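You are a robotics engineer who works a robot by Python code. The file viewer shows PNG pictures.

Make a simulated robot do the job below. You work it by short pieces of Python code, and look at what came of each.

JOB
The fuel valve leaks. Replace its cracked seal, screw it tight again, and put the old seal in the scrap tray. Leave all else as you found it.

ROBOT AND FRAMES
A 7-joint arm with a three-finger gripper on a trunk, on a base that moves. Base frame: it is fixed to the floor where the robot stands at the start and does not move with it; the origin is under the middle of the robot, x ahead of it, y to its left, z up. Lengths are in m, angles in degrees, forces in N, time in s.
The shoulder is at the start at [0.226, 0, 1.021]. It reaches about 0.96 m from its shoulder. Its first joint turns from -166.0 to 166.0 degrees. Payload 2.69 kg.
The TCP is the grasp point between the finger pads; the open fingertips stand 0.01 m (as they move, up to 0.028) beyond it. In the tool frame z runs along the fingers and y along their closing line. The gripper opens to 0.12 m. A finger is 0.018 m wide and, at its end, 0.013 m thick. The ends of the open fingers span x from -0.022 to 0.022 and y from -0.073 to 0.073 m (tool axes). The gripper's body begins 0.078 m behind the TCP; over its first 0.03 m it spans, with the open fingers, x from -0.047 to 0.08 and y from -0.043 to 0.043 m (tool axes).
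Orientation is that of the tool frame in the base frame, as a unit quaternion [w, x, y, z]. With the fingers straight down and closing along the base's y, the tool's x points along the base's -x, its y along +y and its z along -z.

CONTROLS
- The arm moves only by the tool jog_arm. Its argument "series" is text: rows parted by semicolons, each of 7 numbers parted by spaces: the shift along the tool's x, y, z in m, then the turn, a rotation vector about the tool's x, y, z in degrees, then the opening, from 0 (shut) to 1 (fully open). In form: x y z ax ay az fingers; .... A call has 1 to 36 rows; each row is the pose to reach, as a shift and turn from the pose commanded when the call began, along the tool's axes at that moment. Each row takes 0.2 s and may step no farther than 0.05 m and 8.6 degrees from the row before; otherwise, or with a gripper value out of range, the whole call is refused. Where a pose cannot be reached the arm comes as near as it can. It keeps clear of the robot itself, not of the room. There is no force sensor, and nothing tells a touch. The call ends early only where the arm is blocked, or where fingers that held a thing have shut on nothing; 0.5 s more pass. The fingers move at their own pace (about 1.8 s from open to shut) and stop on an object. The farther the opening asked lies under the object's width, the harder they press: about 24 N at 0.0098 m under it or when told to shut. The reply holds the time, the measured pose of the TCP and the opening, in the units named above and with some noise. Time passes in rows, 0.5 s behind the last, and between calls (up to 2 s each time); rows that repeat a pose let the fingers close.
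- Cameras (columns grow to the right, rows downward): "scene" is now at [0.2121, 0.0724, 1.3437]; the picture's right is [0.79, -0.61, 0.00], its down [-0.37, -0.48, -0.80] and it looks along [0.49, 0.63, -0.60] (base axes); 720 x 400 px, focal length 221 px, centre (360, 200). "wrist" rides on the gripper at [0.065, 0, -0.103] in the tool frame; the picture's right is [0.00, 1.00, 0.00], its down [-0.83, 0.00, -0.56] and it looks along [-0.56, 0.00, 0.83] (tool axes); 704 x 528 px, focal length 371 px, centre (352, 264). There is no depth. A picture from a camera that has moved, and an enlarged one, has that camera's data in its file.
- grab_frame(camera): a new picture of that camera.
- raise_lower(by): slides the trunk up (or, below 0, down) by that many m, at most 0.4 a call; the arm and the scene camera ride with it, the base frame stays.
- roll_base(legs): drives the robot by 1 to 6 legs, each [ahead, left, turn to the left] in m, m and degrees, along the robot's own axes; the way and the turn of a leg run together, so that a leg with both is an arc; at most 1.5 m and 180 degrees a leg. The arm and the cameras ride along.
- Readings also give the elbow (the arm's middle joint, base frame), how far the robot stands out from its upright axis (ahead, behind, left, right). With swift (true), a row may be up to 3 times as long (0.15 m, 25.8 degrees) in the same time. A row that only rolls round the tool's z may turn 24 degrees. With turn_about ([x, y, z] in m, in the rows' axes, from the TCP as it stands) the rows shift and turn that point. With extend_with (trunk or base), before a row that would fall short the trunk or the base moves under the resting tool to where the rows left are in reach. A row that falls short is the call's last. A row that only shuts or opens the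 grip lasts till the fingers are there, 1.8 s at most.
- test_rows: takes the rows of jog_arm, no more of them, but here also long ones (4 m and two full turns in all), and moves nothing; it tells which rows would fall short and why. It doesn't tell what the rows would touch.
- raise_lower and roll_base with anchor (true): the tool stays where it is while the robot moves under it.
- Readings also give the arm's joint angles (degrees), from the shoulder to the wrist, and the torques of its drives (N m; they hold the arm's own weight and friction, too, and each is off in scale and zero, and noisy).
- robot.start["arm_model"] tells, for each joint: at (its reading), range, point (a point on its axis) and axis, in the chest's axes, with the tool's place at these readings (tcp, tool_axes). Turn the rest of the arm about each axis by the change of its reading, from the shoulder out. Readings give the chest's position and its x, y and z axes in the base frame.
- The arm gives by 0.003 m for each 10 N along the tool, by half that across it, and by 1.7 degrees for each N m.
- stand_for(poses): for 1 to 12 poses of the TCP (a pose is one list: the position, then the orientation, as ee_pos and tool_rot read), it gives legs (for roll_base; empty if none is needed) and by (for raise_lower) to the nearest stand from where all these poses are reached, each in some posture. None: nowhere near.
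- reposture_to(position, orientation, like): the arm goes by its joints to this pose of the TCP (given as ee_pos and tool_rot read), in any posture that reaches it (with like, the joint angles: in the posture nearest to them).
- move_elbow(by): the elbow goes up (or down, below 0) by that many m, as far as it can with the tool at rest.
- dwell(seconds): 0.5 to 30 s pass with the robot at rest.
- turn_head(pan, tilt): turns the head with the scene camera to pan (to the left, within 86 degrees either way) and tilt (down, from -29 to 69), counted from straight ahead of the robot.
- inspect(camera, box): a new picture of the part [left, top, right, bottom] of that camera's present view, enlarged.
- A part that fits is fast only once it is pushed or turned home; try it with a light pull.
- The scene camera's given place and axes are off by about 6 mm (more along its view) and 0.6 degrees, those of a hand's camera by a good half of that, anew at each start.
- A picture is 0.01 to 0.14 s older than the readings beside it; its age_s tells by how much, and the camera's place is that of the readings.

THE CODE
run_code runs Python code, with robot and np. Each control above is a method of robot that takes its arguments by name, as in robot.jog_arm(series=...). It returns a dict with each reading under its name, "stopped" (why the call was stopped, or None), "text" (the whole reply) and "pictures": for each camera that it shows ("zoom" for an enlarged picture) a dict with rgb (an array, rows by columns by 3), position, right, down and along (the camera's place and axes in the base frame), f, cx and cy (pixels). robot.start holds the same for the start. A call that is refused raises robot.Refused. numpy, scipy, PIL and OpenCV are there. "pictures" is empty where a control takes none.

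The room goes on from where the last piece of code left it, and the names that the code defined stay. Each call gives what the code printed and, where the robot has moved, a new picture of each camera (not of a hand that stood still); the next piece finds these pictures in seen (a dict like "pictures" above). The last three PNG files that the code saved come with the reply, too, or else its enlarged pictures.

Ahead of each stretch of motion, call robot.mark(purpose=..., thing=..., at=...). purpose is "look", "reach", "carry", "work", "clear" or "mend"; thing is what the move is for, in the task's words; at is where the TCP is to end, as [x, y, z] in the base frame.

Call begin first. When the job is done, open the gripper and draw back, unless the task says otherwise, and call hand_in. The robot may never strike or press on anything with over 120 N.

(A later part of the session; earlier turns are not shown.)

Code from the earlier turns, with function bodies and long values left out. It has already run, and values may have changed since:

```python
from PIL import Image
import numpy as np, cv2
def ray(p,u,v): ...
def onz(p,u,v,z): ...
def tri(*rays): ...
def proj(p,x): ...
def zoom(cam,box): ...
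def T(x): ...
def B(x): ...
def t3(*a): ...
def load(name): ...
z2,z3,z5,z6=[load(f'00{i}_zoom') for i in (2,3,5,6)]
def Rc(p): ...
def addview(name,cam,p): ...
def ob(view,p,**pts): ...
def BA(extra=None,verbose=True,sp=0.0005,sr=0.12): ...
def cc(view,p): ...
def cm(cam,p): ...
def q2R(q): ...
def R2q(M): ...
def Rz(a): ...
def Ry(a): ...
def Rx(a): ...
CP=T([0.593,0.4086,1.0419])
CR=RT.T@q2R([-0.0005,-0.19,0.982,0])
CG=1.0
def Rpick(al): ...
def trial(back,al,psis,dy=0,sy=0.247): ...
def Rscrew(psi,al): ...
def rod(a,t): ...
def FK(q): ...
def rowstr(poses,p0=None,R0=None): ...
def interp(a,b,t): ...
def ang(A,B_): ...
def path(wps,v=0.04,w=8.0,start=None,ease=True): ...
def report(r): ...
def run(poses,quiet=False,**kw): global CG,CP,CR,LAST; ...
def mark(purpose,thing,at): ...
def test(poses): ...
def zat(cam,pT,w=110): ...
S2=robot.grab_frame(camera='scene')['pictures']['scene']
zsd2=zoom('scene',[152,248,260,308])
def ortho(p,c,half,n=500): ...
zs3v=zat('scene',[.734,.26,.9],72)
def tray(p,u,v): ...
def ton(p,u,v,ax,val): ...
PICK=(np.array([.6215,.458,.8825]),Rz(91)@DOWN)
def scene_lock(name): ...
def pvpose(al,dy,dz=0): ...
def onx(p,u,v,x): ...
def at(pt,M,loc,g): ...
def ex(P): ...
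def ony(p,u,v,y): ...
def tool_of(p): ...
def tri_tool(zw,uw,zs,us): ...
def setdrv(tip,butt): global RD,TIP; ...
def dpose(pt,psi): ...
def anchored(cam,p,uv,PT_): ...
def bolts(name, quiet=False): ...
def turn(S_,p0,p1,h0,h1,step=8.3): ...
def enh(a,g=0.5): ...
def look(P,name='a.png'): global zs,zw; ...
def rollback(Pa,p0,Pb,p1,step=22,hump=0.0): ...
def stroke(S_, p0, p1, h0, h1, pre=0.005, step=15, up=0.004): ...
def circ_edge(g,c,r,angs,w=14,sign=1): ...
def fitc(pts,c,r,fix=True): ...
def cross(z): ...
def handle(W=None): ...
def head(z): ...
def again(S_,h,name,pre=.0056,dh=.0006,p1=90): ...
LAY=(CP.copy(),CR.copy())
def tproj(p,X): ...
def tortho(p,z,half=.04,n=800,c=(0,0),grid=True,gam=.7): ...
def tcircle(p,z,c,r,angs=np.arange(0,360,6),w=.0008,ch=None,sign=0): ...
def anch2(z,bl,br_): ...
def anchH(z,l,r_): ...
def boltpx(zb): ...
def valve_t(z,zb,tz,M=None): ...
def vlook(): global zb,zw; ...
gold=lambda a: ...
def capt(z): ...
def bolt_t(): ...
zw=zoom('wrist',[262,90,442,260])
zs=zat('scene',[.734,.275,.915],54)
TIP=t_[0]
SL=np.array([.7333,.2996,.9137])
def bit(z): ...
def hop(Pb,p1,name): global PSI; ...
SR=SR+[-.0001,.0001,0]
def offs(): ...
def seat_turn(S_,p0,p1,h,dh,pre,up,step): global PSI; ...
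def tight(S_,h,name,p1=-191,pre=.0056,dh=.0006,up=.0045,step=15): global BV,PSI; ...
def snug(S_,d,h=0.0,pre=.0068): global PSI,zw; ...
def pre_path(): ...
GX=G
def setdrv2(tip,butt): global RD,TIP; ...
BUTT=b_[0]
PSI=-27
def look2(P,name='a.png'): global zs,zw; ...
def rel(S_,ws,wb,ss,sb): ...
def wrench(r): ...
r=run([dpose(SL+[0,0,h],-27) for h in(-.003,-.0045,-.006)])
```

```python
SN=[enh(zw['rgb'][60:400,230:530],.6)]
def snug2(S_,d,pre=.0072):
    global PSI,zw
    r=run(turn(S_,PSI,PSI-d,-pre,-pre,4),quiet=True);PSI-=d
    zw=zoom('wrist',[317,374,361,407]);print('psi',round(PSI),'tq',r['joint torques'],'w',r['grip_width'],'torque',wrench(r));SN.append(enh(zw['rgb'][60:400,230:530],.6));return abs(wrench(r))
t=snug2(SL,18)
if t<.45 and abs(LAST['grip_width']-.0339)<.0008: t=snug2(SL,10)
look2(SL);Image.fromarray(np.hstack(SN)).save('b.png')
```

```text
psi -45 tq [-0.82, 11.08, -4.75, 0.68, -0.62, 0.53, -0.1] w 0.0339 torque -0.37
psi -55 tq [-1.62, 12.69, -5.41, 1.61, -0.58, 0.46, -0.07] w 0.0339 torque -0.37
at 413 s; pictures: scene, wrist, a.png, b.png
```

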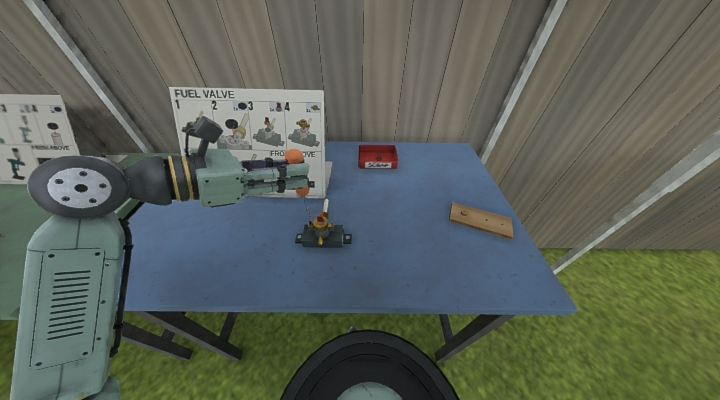

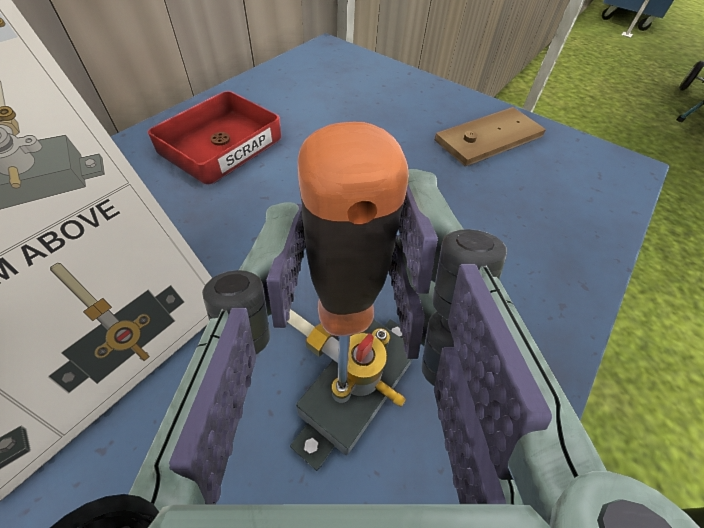

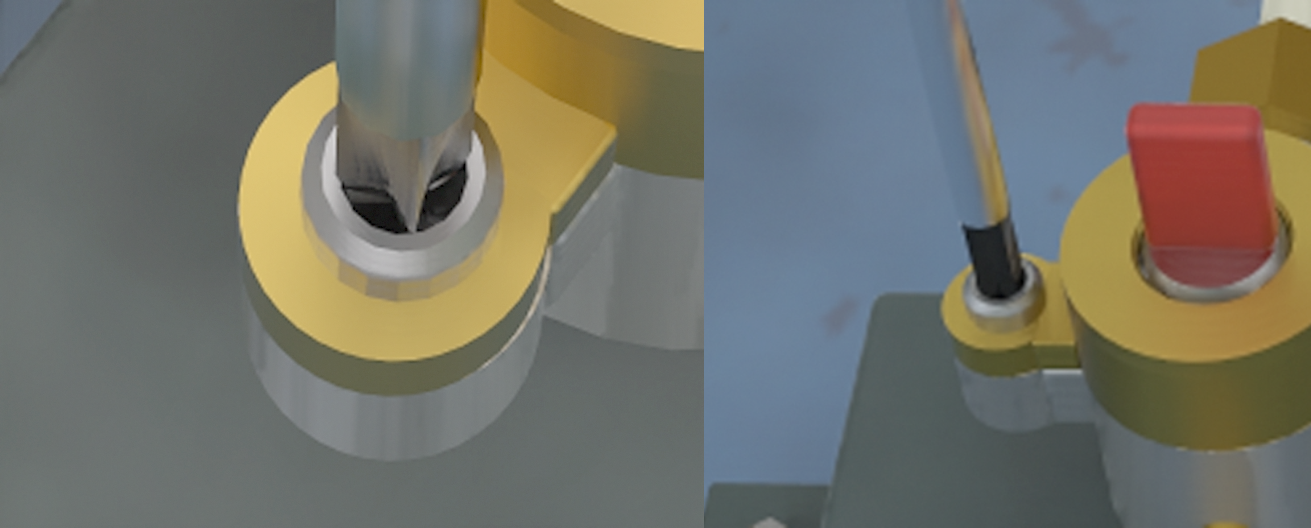

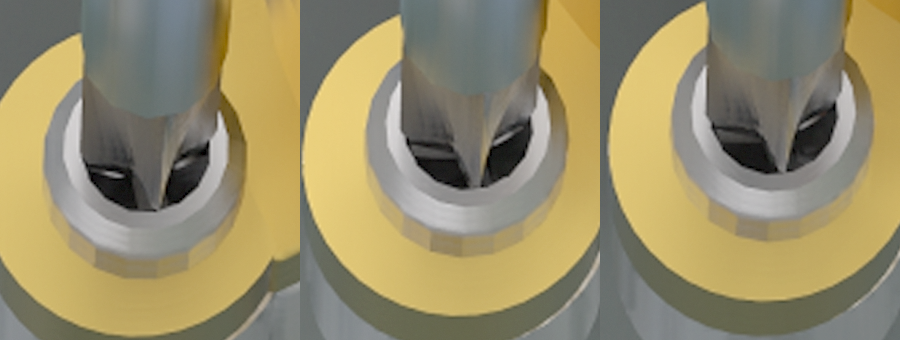

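```python
SN=SN[-1:]
for k in range(2):
    t=snug2(SL,10)
    if t>.55 or t<.25 or abs(LAST['grip_width']-.0339)>.0006: break
look2(SL);Image.fromarray(np.hstack(SN)).save('b.png')
```

```text
psi -65 tq [-1.15, 13.2, -5.21, 2.36, -0.93, 0.68, -0.19] w 0.0339 torque -0.48
psi -75 tq [-0.66, 14.12, -5.94, 2.12, -1.3, 0.24, -0.15] w 0.0339 torque -0.52
at 416 s; pictures: scene, wrist, a.png, b.png
```

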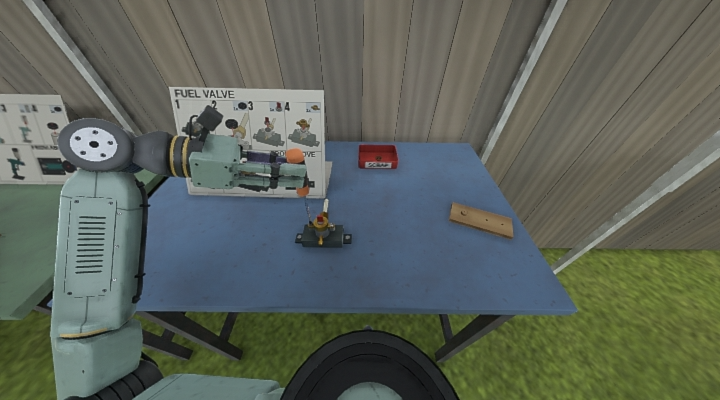

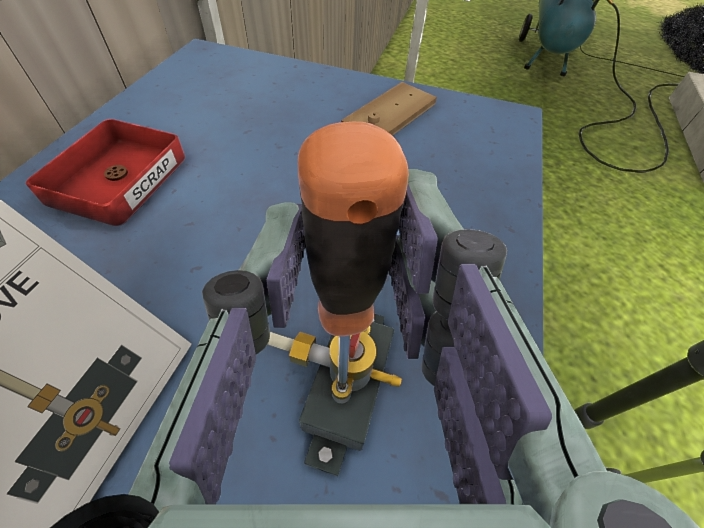

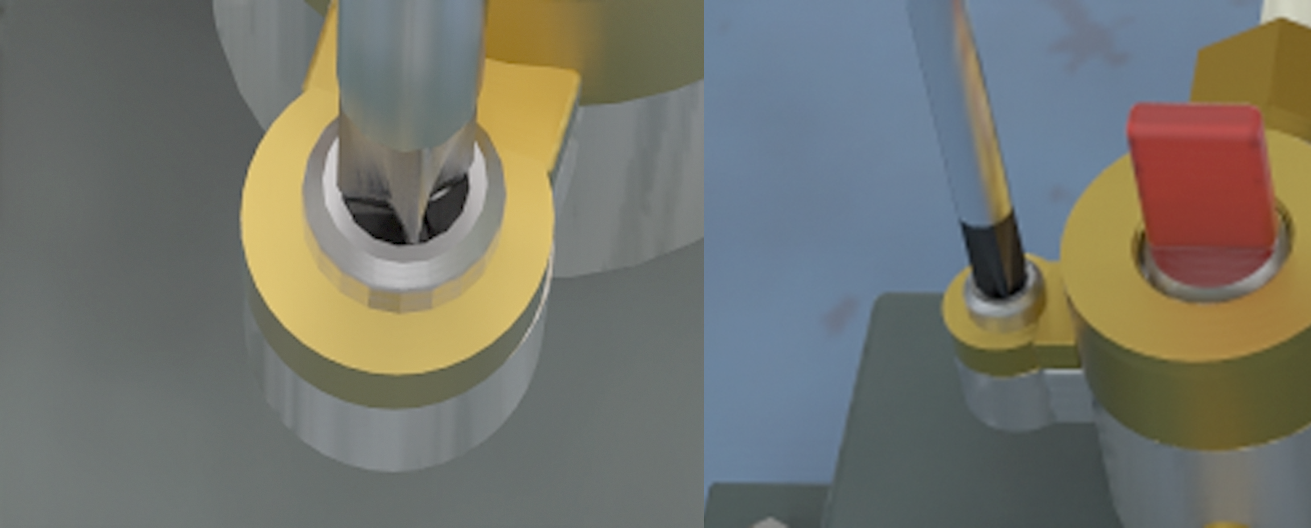

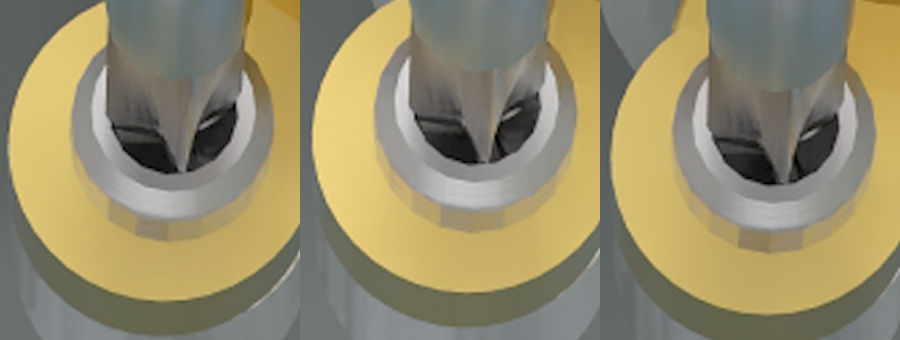

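```python
import inspect
print(CP,CR,CG,PSI,TIP,BUTT,SL,SR)
look2(SL)
p=robot.grab_frame(camera='scene')['pictures']['scene'];Image.fromarray(p['rgb']).resize((1440,800)).save('b.png')
p=robot.grab_frame(camera='wrist')['pictures']['wrist'];Image.fromarray(p['rgb']).save('c.png')
```

```text
[0.7297 0.3167 1.0783] [[ 0.1299 -0.9609  0.2444]
 [-0.3056 -0.2733 -0.9121]
 [ 0.9433  0.0438 -0.3291]] 0 -75 [-0.1564 -0.0063  0.073 ] [0.0285 0.002  0.0085] [0.7333 0.2996 0.9137] [0.7328 0.2498 0.9137]
at 416 s; pictures: a.png, b.png, c.png
```

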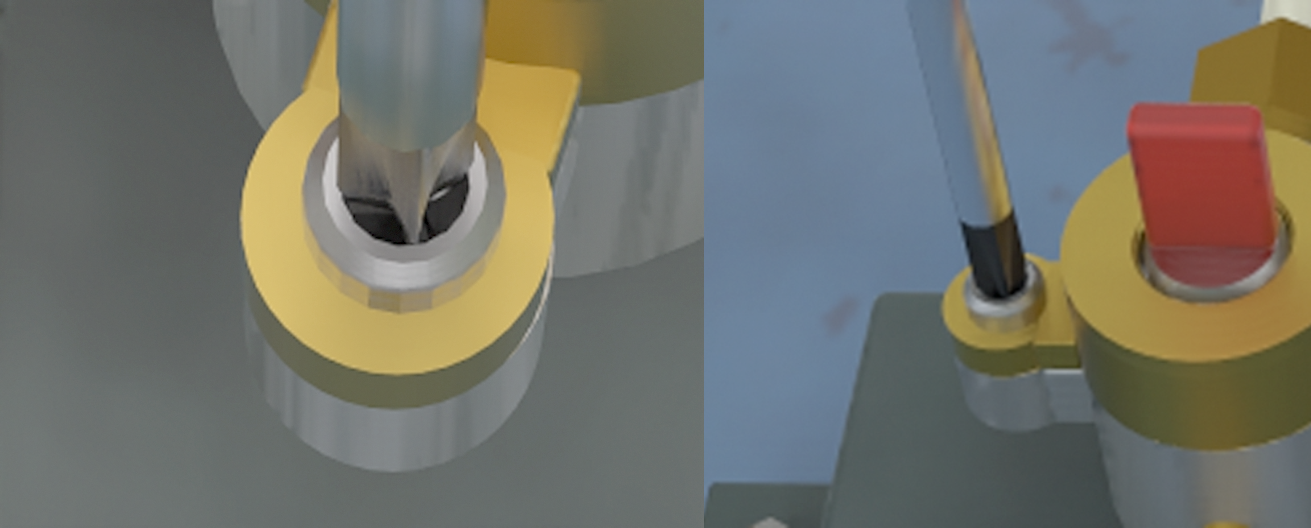

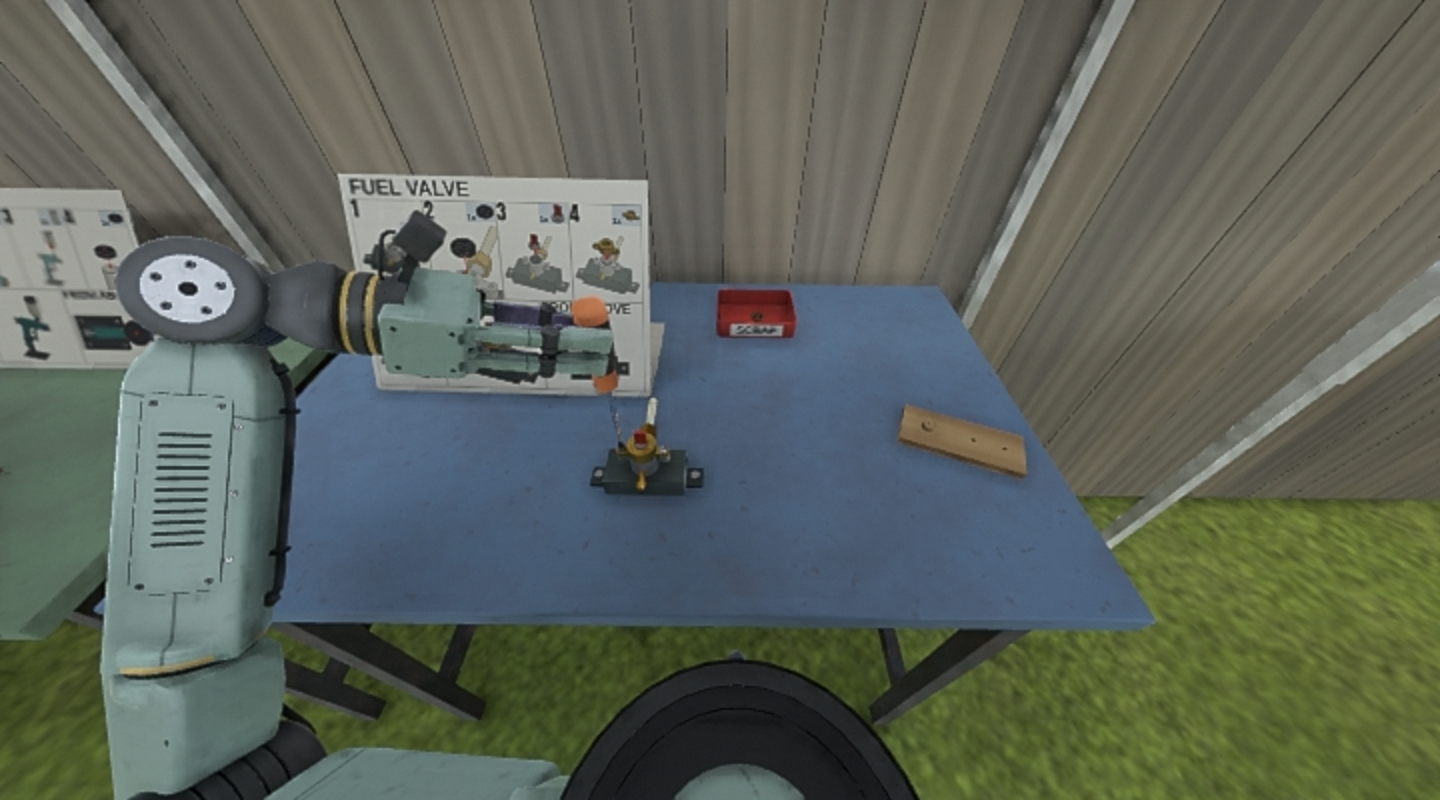

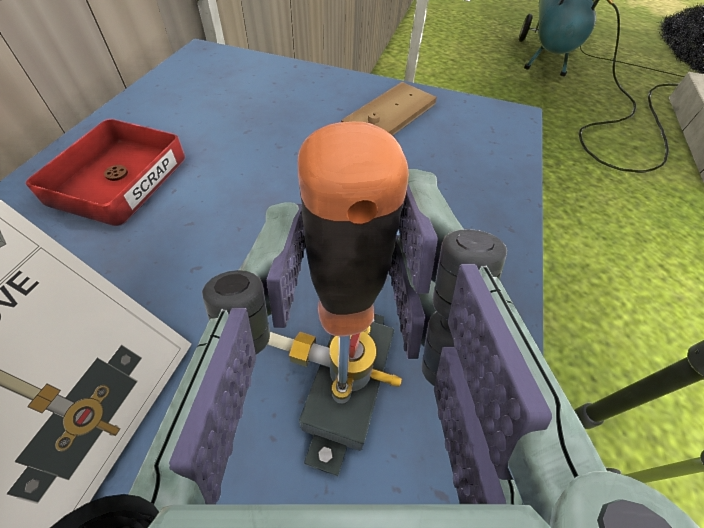

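```python
ps=[dpose(SL+[0,0,-.0062],-73),dpose(SL+[0,0,-.0045],-71),dpose(SL+[0,0,-.002],-70.5),dpose(SL+[0,0,.003],-70.5),dpose(SL+[-.002,0,.010],-69.5),
    dpose([.720,.295,.929],-65),dpose([.713,.283,.931],-59),dpose([.713,.267,.931],-52),dpose([.720,.254,.929],-45.5),dpose(SR+[-.003,-.0005,.011],-41.5),dpose(SR+[0,0,.006],-40),dpose(SR+[0,0,.003],-40)]
t=test(ps)
if 'every' in t:
    mark('reach','right screw of the fuel valve',ps[-1][0])
    run(ps);PSI=-40
    look2(SR)
```

```text
every row is in reach
t 418.3 stopped None cmd [0.7201 0.2617 1.0885] err mm [ 0.1 -1.1 -0.4] deg [-0.04 -0.07  0.06] w 0.0339
   q [-109.8, 72.6, 51.2, 139.6, 59.7, 57.8, 6.4] tq [-2.18, 10.47, -8.0, -2.22, -0.28, -1.62, -0.06] trunk 0.015
at 418 s; pictures: scene, wrist, a.png
```

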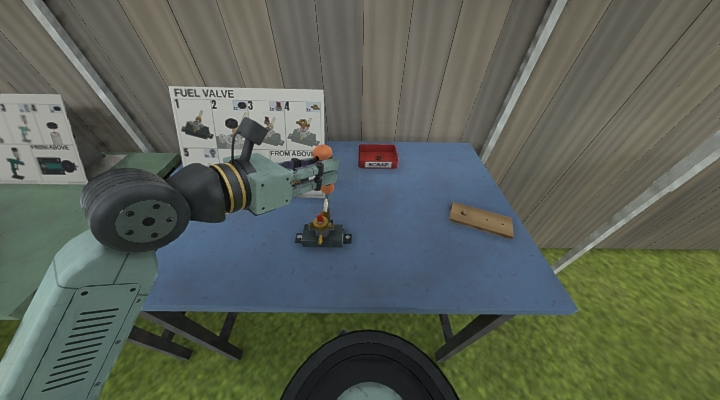

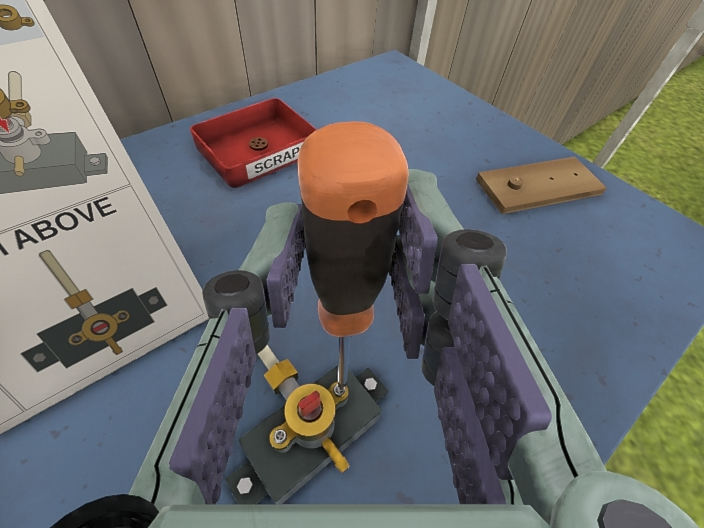

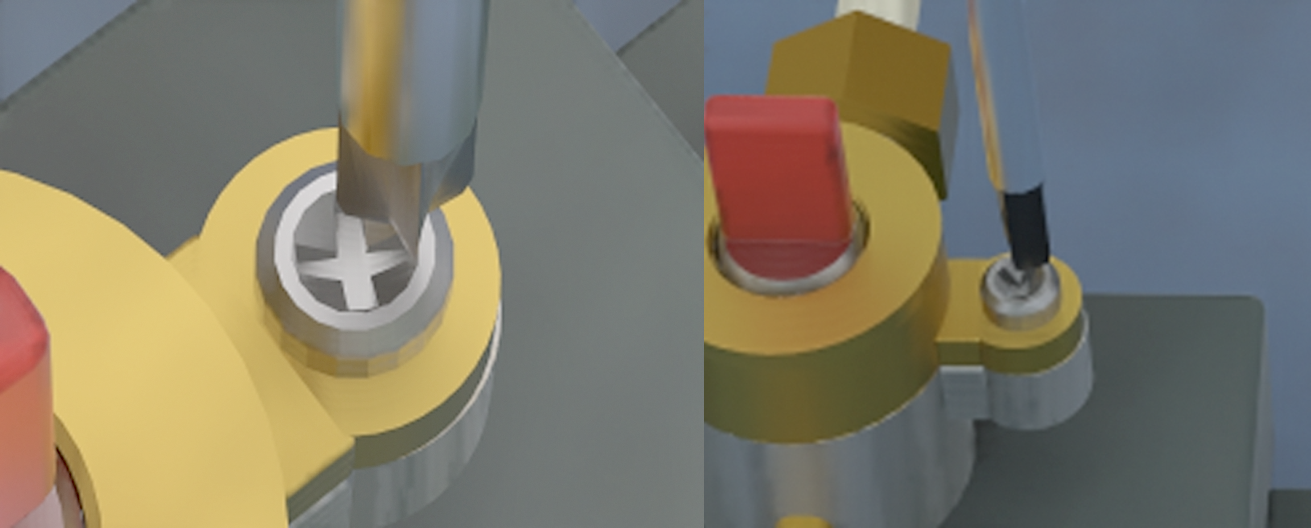

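```python
rel(SR,(355,250),[(407,100),(404,205)],(1020,281),[(1021,180),(1030,265)])
print(CR)
r=robot.grab_frame(camera='wrist');print(T(r['ee_pos'])-CP)
z2=zat('wrist',SL,40);
z3=zat('scene',SR+np.array([0,0,.004]),16)
Image.fromarray(np.hstack([enh(z2['rgb'],.6),cv2.resize(enh(z3['rgb'],.75),(950,528))])).save('b.png')
```

```text
[-0.7136 -1.5716 18.5579] [0.1 0.1]
[-0.9721 -1.7621  4.3482] [0.2 0.2]
[[ 0.2816 -0.6304  0.7234]
 [-0.1758 -0.775  -0.607 ]
 [ 0.9433  0.0438 -0.3291]]
Traceback (most recent call last):
  File "code115", line 3, in <module>
    r=robot.grab_frame(camera='wrist');print(T(r['ee_pos'])-CP)
                                               ~^^^^^^^^^^
KeyError: 'ee_pos'
at 418 s; pictures: none, as the robot has not moved
```

```python
setdrv2(TIP+np.array([.0001,.0016,.0004]),BUTT)
SR=SR+np.array([.0001,.0001,0])
ps=[dpose(SR+[0,0,.002],-40),dpose(SR+[0,0,.0005],-40),dpose(SR+[0,0,-.0015],-40),dpose(SR+[0,0,-.003],-40),dpose(SR+[0,0,-.0045],-40)]
mark('work','right screw of the fuel valve',ps[-1][0])
r=run(ps)
look2(SR);print(wrench(r))
```

```text
t 419.7 stopped None cmd [0.7201 0.2619 1.081 ] err mm [0.4 0.9 0.3] deg [-0.03 -0.12 -0.01] w 0.0339
   q [-110.3, 71.8, 52.0, 140.3, 60.6, 57.8, 7.1] tq [-2.04, 10.76, -7.51, -2.06, -0.62, -1.03, -0.17] trunk 0.015
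-0.09
at 420 s; pictures: scene, wrist, a.png
```

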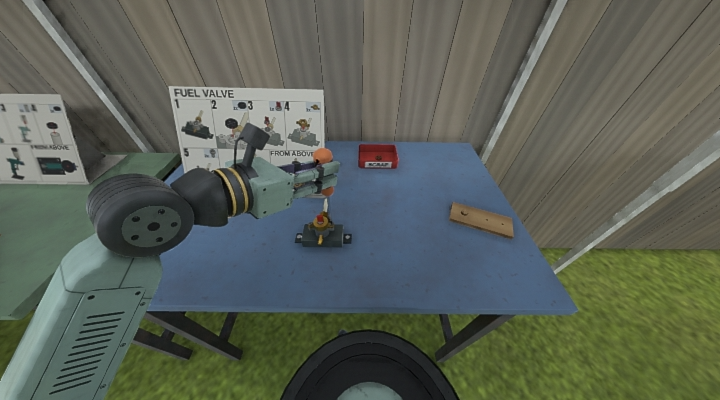

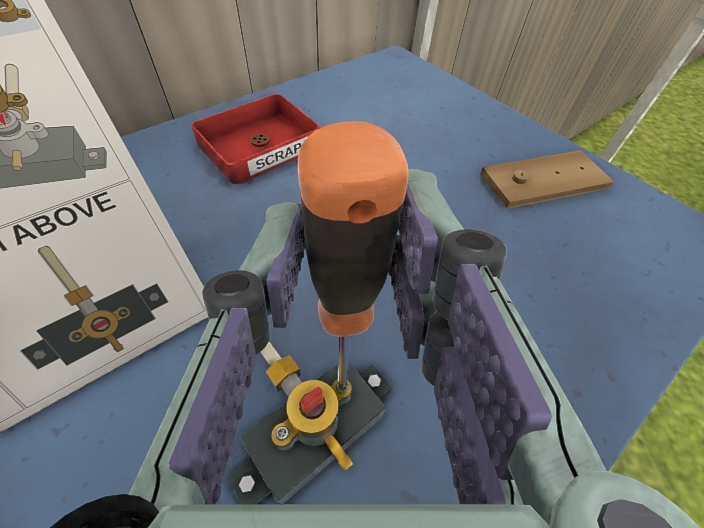

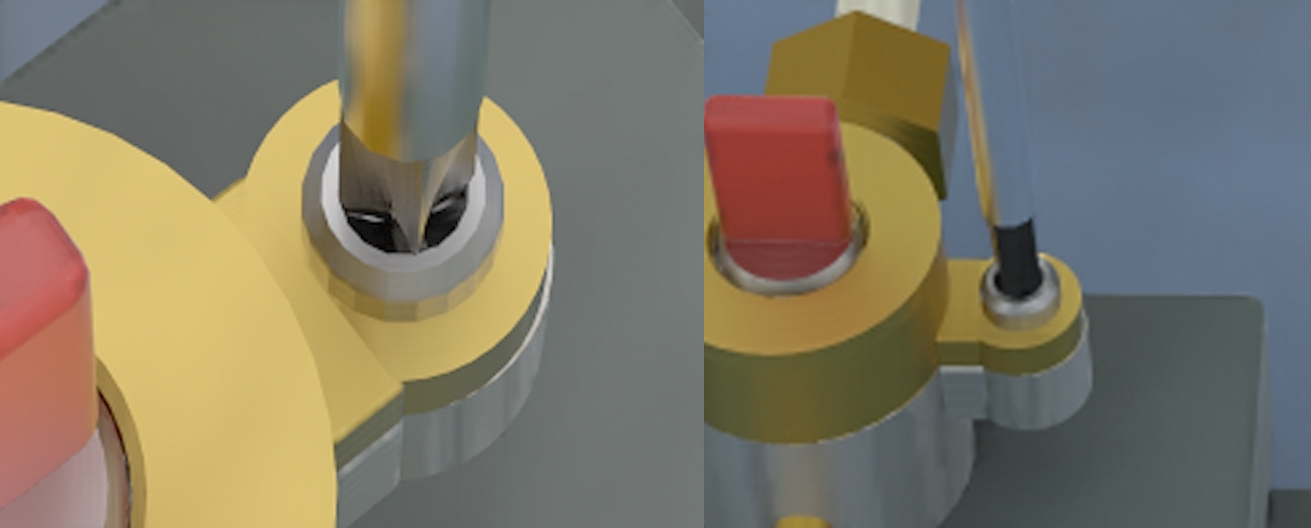

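```python
ps=[dpose(SR+[0,0,-.006],-40),dpose(SR+[0,0,-.0072],-41)]+turn(SR,-41,-75,-.0072,-.0072,4)
mark('work','right screw of the fuel valve',ps[-1][0])
r=run(ps);PSI=-75
look2(SR);print(wrench(r))
```

```text
t 422.5 stopped None cmd [0.7293 0.267  1.0783] err mm [0.4 1.5 2.4] deg [-0.03 -0.4   1.06] w 0.0335
   q [-91.3, 68.7, 50.5, 117.0, 40.8, 82.1, 36.2] tq [-0.8, 12.95, -5.36, 1.33, -0.65, 0.56, -0.04] trunk 0.015
-0.49
at 422 s; pictures: scene, wrist, a.png
```

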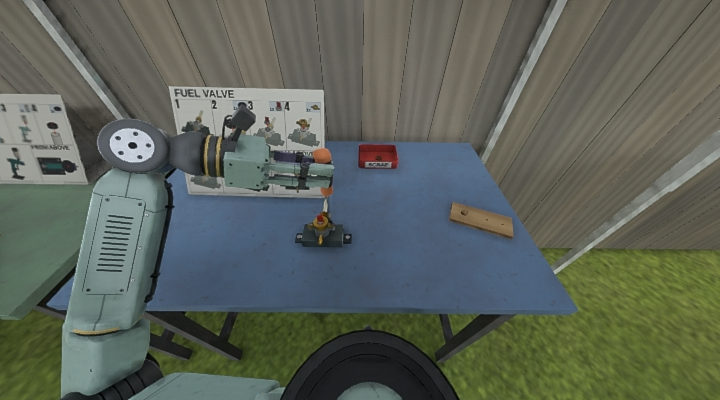

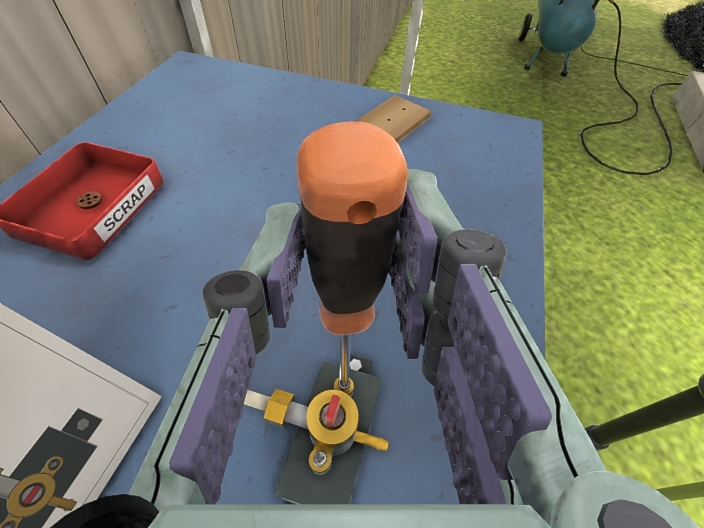

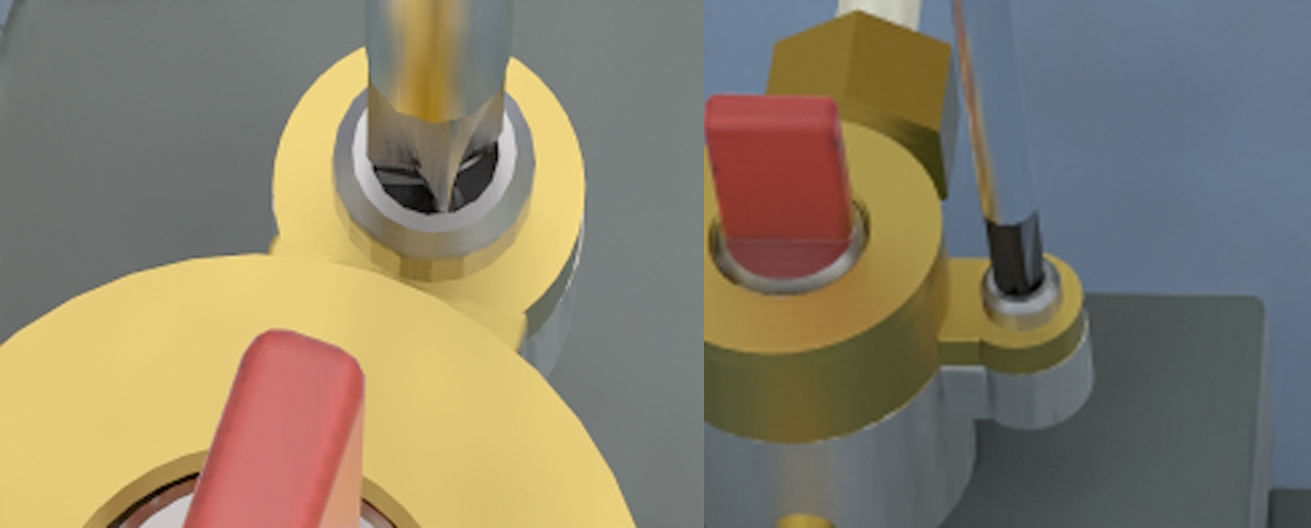

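```python
z2=zat('wrist',SL,40)
o=ortho(cm('wrist',z2),SL,.010,528)
print(type(o))
Image.fromarray(np.hstack([enh(z2['rgb'],.6),enh(np.array(o),.6)])).save('b.png')
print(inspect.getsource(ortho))
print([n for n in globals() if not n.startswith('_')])
import os;print(sorted(os.listdir('.')))
```

```text
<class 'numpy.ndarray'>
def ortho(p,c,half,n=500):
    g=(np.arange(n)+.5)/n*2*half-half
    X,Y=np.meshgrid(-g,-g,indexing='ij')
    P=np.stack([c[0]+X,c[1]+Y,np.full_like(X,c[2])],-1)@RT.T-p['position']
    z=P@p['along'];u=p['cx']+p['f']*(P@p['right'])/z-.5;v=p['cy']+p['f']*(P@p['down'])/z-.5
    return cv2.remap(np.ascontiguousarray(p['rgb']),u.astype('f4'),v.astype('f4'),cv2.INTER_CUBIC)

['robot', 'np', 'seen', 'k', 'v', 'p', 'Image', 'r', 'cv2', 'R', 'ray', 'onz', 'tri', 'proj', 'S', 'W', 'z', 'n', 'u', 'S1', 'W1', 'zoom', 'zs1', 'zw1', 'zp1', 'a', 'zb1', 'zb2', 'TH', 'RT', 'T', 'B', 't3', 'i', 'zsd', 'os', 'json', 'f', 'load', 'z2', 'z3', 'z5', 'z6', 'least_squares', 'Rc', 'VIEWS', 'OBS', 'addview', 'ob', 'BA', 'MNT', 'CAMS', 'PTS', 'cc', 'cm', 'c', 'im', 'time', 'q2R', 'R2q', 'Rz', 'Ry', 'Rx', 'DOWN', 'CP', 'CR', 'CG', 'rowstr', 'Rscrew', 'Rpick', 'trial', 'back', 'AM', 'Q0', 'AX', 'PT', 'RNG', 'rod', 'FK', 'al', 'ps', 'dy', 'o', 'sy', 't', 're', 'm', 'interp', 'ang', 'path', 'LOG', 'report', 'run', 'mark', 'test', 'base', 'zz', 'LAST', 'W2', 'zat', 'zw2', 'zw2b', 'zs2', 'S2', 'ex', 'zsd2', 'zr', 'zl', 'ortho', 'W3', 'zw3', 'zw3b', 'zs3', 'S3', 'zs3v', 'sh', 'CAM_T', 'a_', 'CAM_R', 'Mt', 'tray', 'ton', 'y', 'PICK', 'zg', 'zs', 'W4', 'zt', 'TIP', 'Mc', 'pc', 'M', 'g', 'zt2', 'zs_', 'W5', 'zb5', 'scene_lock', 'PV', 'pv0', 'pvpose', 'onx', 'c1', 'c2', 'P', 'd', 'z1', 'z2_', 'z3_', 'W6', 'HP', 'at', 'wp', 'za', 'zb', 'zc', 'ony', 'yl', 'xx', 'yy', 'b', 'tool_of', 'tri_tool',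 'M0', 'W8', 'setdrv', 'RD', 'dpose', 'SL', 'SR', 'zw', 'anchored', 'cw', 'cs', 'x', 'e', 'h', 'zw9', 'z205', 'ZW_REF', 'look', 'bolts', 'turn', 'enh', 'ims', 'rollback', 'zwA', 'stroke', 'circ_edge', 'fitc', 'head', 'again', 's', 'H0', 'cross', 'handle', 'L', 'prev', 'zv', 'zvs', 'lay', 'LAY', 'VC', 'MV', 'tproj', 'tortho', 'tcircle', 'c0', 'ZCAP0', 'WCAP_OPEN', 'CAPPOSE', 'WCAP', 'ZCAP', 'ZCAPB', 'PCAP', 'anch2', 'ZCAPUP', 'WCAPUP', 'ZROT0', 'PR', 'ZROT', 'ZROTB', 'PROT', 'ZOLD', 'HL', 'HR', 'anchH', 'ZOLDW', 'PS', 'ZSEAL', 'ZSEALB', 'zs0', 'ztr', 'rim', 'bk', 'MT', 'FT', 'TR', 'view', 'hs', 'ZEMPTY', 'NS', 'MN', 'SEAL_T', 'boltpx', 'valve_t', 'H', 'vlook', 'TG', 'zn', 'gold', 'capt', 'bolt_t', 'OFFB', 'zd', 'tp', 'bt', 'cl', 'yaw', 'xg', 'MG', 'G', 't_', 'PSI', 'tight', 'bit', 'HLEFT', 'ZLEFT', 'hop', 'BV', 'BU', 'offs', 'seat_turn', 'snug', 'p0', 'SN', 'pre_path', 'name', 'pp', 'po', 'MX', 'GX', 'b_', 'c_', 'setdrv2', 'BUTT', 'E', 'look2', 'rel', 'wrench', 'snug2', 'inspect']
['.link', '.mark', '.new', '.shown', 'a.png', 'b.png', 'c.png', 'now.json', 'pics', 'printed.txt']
at 422 s; pictures: b.png
```

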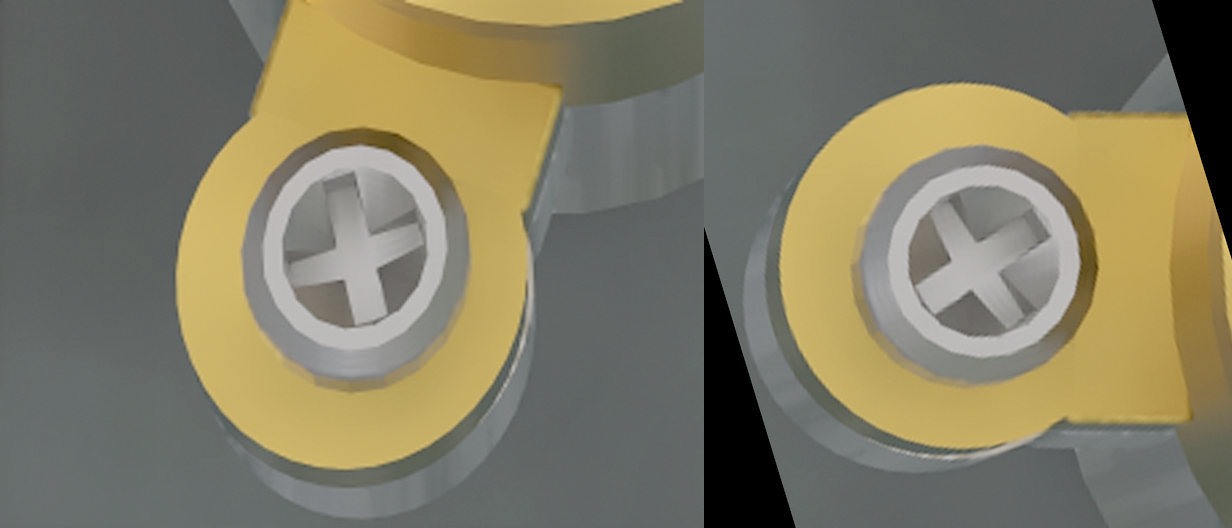

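```python
for nm in ['zsd','zsd2','S2','S3']:
    z=globals()[nm];print(nm,z['rgb'].shape,T(z['position']))
o1=ortho(cm('scene',zsd2),np.array([.622,.52,.867]),.14,560)
zz_=zat('scene',np.array([.622,.52,.86]),160)
o2=ortho(cm('scene',zz_),np.array([.622,.52,.867]),.14,560)
Image.fromarray(np.hstack([o1,o2])).save('b.png')
Image.fromarray(zsd2['rgb']).save('c.png')
print('GX',GX,'PICK',PICK,'LAY',LAY,TIP,BUTT,RD)
```

```text
zsd (400, 720, 3) [0.4034 0.1774 1.3314]
zsd2 (400, 720, 3) [0.4034 0.1772 1.3317]
S2 (400, 720, 3) [0.4034 0.1772 1.3317]
S3 (400, 720, 3) [0.4034 0.1774 1.3315]
GX (array([0.6312, 0.365 , 0.884 ]), array([[ 0.0219,  0.9997, -0.0059],
       [ 0.9657, -0.0227, -0.2588],
       [-0.2588, -0.    , -0.9659]]), 0.4) PICK (array([0.6215, 0.458 , 0.8825]), array([[ 0.0175, -0.9998,  0.    ],
       [-0.9998, -0.0175,  0.    ],
       [ 0.    ,  0.    , -1.    ]])) LAY (array([0.63  , 0.3328, 0.8855]), array([[ 0.    , -1.    ,  0.    ],
       [-0.2756, -0.    , -0.9613],
       [ 0.9613,  0.    , -0.2756]])) [-0.1563 -0.0047  0.0734] [0.0285 0.002  0.0085] [[ 0.331  -0.0361 -0.9429]
 [ 0.012   0.9993 -0.0341]
 [ 0.9436  0.      0.3312]]
at 422 s; pictures: b.png, c.png
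```

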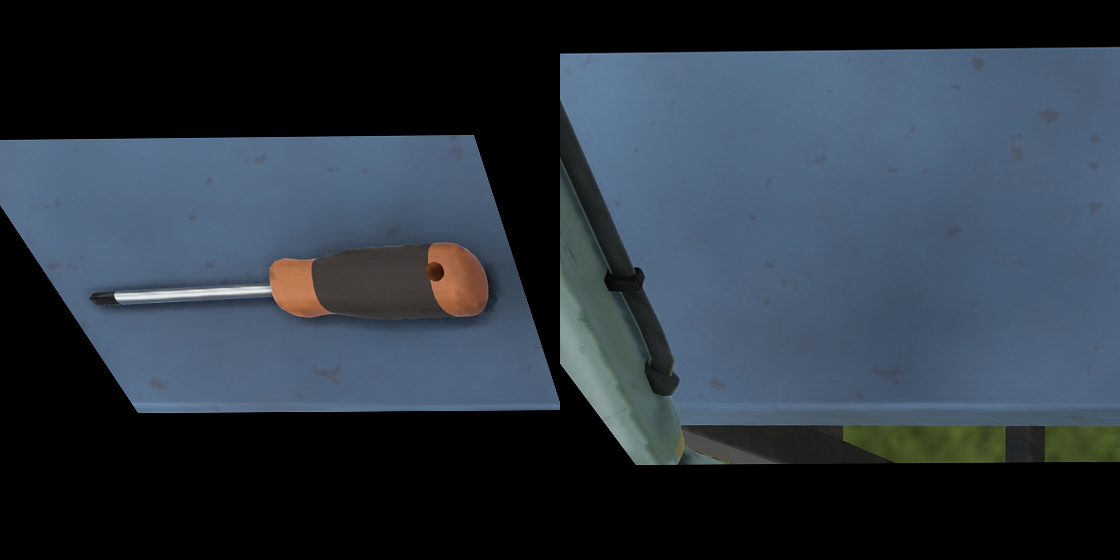

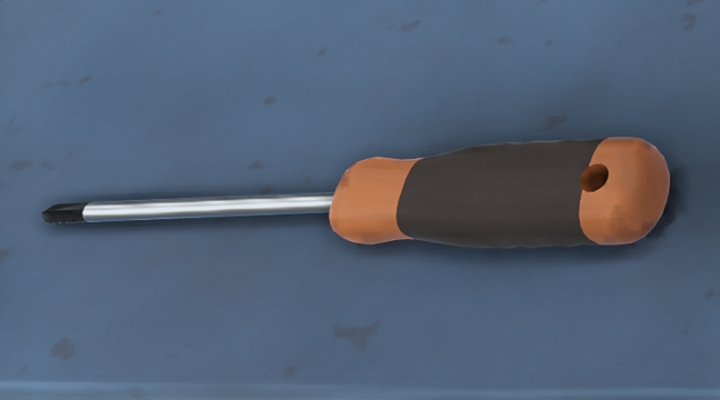

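```python
MP=Rscrew(91,17)@Rz(180)
PUT=at([.6215,.460,.8665],MP,[0,.001,.0185],0)
print(PUT,'tip',PUT[0]+MP@TIP,'corner',PUT[0]+MP@np.array([.022,0,.027]))
p1=[dpose(SR+[0,0,-.0062],-73),dpose(SR+[.0005,.0005,-.0045],-71),dpose(SR+[.001,.0005,-.002],-70.5),dpose(SR+[.001,0,.003],-70.5),dpose(SR+[-.001,-.001,.012],-70.5),dpose(SR+[-.010,-.001,.026],-71)]
a0=p1[-1]
def mixR(t): return interp(a0,PUT,t)[1]
wp=[(a0[0]+[-.028,.004,.012],mixR(.03),0),(a0[0]+[-.065,.045,.008],mixR(.22),0),([.630,.385,1.055],mixR(.62),0),([.623,.44,.975],mixR(.93),0),(PUT[0]+[0,-.002,.045],MP,0),(PUT[0]+[0,0,.022],MP,0)]
p2=path(wp,v=.03,w=8,start=a0,ease=False)
p3=[(PUT[0]+[0,0,d],MP,0) for d in (.011,.005)]
ps=p1+p2+p3
for p,M,g in ps: print(p,'tip',p+M@TIP,'cam',p+M@np.array([.065,0,-.103]))
t=test(ps+[PUT])
```

```text
(array([0.6226, 0.4546, 0.8842]), array([[ 0.0167, -0.9998, -0.0051],
       [-0.9562, -0.0175,  0.2923],
       [-0.2924, -0.    , -0.9563]]), 0) tip [0.6243 0.6256 0.8597] corner [0.6228 0.4415 0.8519]
[0.7287 0.2669 1.0793] tip [0.7329 0.2499 0.9075] cam [0.7088 0.3399 1.1747]
[0.7286 0.2672 1.081 ] tip [0.7334 0.2504 0.9092] cam [0.7062 0.3395 1.1764]
[0.729  0.2672 1.0835] tip [0.7339 0.2504 0.9117] cam [0.7059 0.3393 1.1789]
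[0.729  0.2667 1.0885] tip [0.7339 0.2499 0.9167] cam [0.7059 0.3388 1.1839]
[0.727  0.2657 1.0975] tip [0.7319 0.2489 0.9257] cam [0.7039 0.3378 1.1929]
[0.7181 0.2657 1.1115] tip [0.7229 0.2489 0.9397] cam [0.6957 0.338  1.2069]
[0.6919 0.2695 1.1228] tip [0.6953 0.26   0.9504] cam [0.6707 0.3378 1.2213]
[0.6745 0.287  1.1218] tip [0.6745 0.2989 0.9495] cam [0.6569 0.3431 1.2285]
[0.6578 0.3056 1.12  ] tip [0.6547 0.3398 0.9508] cam [0.6437 0.3476 1.2335]
[0.6495 0.3222 1.1096] tip [0.644  0.3782 0.9463] cam [0.6388 0.3495 1.2278]
[0.6446 0.3382 1.0957] tip [0.6372 0.415  0.9412] cam [0.6369 0.3501 1.2167]
[0.6396 0.3541 1.0819] tip [0.6312 0.4505 0.9388] cam [0.6346 0.3503 1.2035]
[0.6347 0.37   1.068 ] tip [0.6259 0.4844 0.9389] cam [0.632  0.3506 1.1882]
[0.6299 0.3859 1.0537] tip [0.6216 0.5163 0.9407] cam [0.6291 0.3511 1.1704]
[0.6279 0.4012 1.0315] tip [0.6208 0.5453 0.9366] cam [0.6285 0.3515 1.1427]
[0.626  0.4164 1.0094] tip [0.6207 0.5717 0.9341] cam [0.6275 0.3527 1.1131]
[0.6241 0.4316 0.9872] tip [0.6213 0.5955 0.9328] cam [0.626  0.3549 1.0818]
[0.6229 0.4434 0.9625] tip [0.6225 0.612  0.9249] cam [0.6247 0.3576 1.0489]
[0.6226 0.4511 0.9347] tip [0.624  0.6217 0.908 ] cam [0.6243 0.3599 1.0154]
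[0.6226 0.4546 0.9062] tip [0.6243 0.6256 0.8817] cam [0.6242 0.3623 0.9857]
[0.6226 0.4546 0.8952] tip [0.6243 0.6256 0.8707] cam [0.6242 0.3623 0.9747]
[0.6226 0.4546 0.8892] tip [0.6243 0.6256 0.8647] cam [0.6242 0.3623 0.9687]
every row is in reach
at 422 s; pictures: scene, wrist
```

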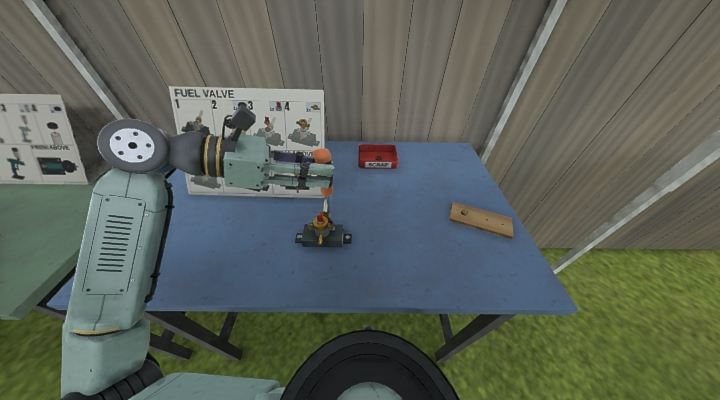

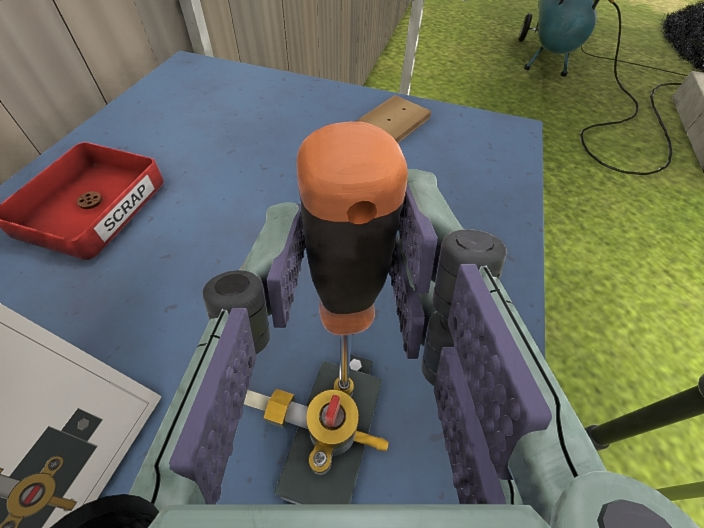

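```python
ps=p1+p2+p3+[(PUT[0]+[0,0,.002],MP,0),PUT]
mark('carry','screwdriver',PUT[0])
r=run(ps)
zz_=zat('scene',np.array([.622,.50,.87]),130);Image.fromarray(zz_['rgb']).save('a.png')
```

```text
t 427.6 stopped None cmd [0.6226 0.4546 0.8842] err mm [-0.  -0.  -0.1] deg [-0.16 -0.   -0.06] w 0.0335
   q [-113.1, 104.8, 78.9, 137.5, 87.1, 93.8, 63.9] tq [-1.47, 10.75, -8.8, -2.16, 0.29, 0.27, -0.1] trunk 0.015
at 428 s; pictures: scene, wrist, a.png
```

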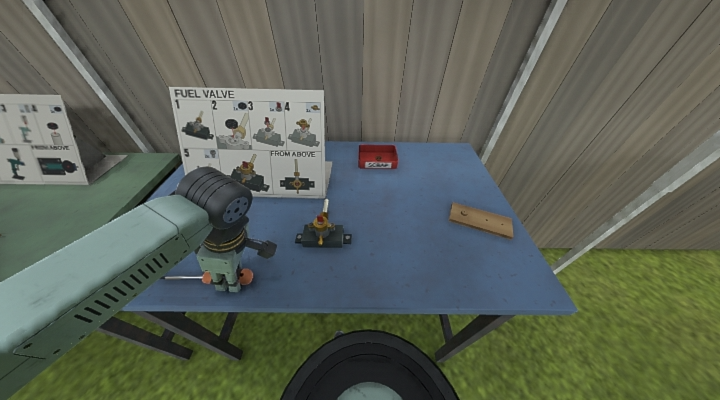

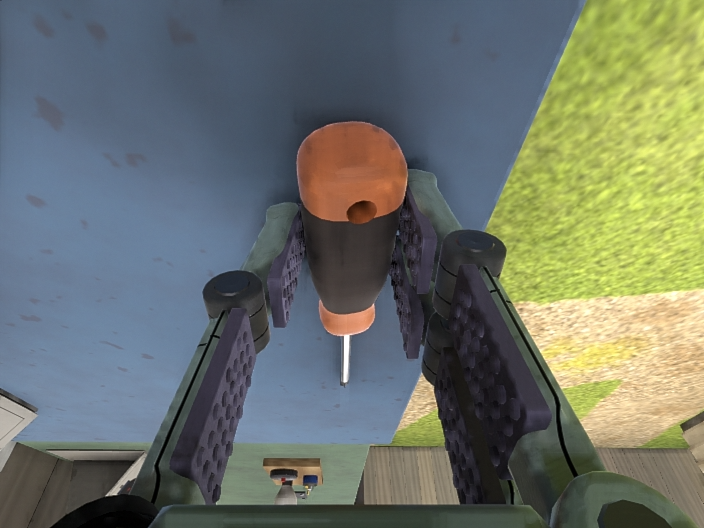

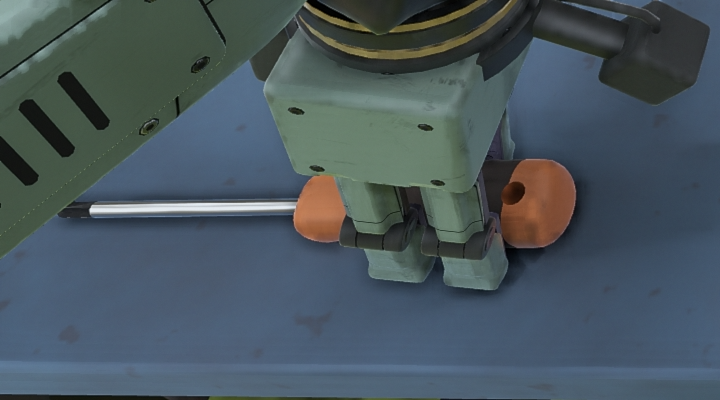

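```python
mark('clear','screwdriver',PUT[0]+[0,-.02,.16])
r=run([(PUT[0],MP,.31),(PUT[0],MP,.38)])
zz_=zat('scene',np.array([.622,.50,.87]),130)
o2=ortho(cm('scene',zz_),np.array([.622,.52,.867]),.14,560)
Image.fromarray(np.hstack([o1,o2])).save('a.png')
```

```text
t 428.6 stopped None cmd [0.6226 0.4546 0.8842] err mm [-0.1 -0.3 -0.1] deg [-0.06  0.06 -0.05] w 0.0461
   q [-113.1, 104.8, 78.9, 137.5, 87.0, 93.8, 63.9] tq [-1.85, 10.87, -8.93, -2.88, 0.32, 0.28, -0.03] trunk 0.015
at 429 s; pictures: scene, wrist, a.png
```

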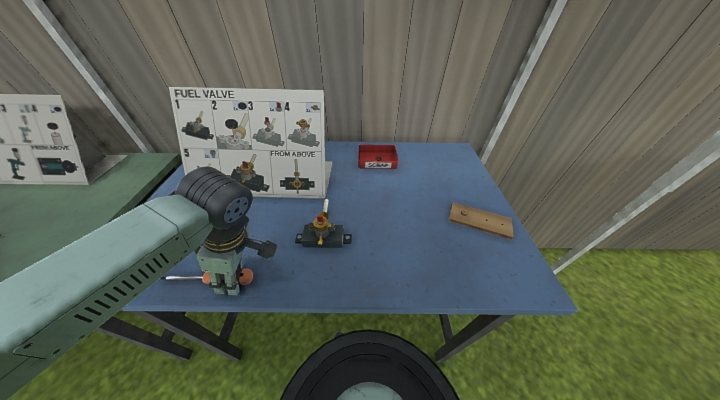

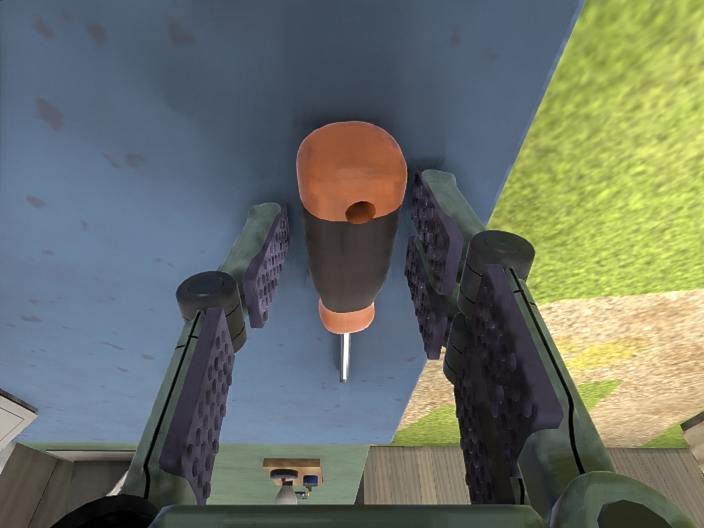

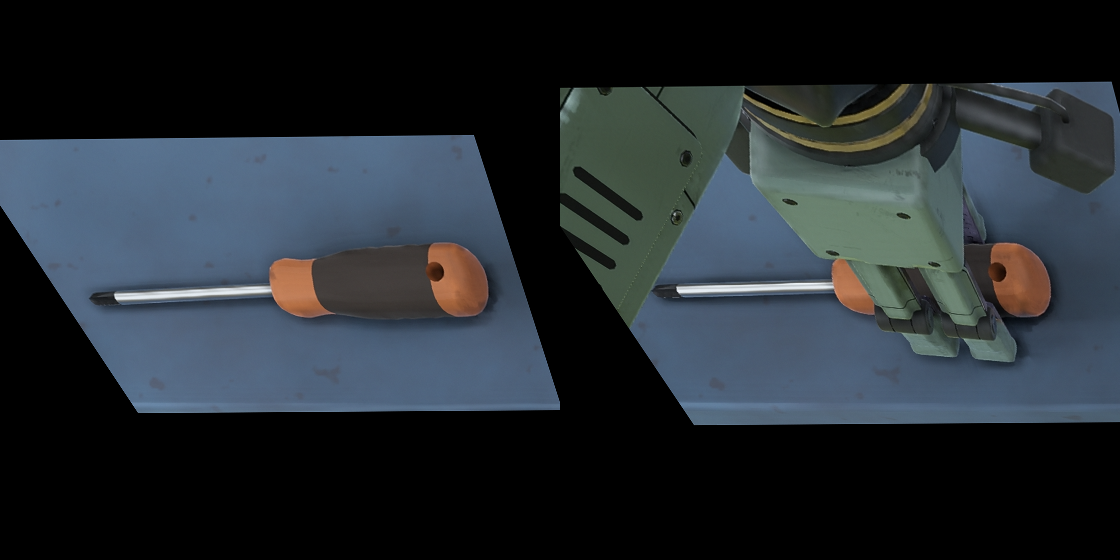

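```python
ps=path([(PUT[0]+[0,-.005,.04],MP,.62),(PUT[0]+[0,-.02,.16],MP,1.0)],v=.035)
t=test(ps)
if 'every' in t:
    r=run(ps)
    zv_=zat('scene',np.array([.733,.275,.905]),70);zt_=zoom('scene',[342,137,414,177]);zb_=zoom('scene',[436,195,526,245]);zd_=zat('scene',np.array([.622,.52,.867]),140)
    Image.fromarray(np.vstack([np.hstack([enh(zv_['rgb'],.8),zt_['rgb']]),np.hstack([zb_['rgb'],zd_['rgb']])])).save('a.png')
    Image.fromarray(np.vstack([S2['rgb'],robot.grab_frame(camera='scene')['pictures']['scene']['rgb']])).save('b.png')
    Image.fromarray(np.hstack([enh(zs3v['rgb'],.8),zoom('scene',[150,82,360,200])['rgb'][:400]])).save('c.png')
```

```text
every row is in reach
t 430.3 stopped None cmd [0.6226 0.4346 1.0442] err mm [-0.   0.1  0.4] deg [-0.1  -0.12  0.09] w 0.1197
   q [-109.7, 110.0, 55.1, 125.9, 68.5, 110.9, 66.6] tq [-1.58, 10.86, -8.13, -4.65, 0.39, 0.26, -0.07] trunk 0.015
at 430 s; pictures: scene, wrist, a.png, b.png, c.png
```

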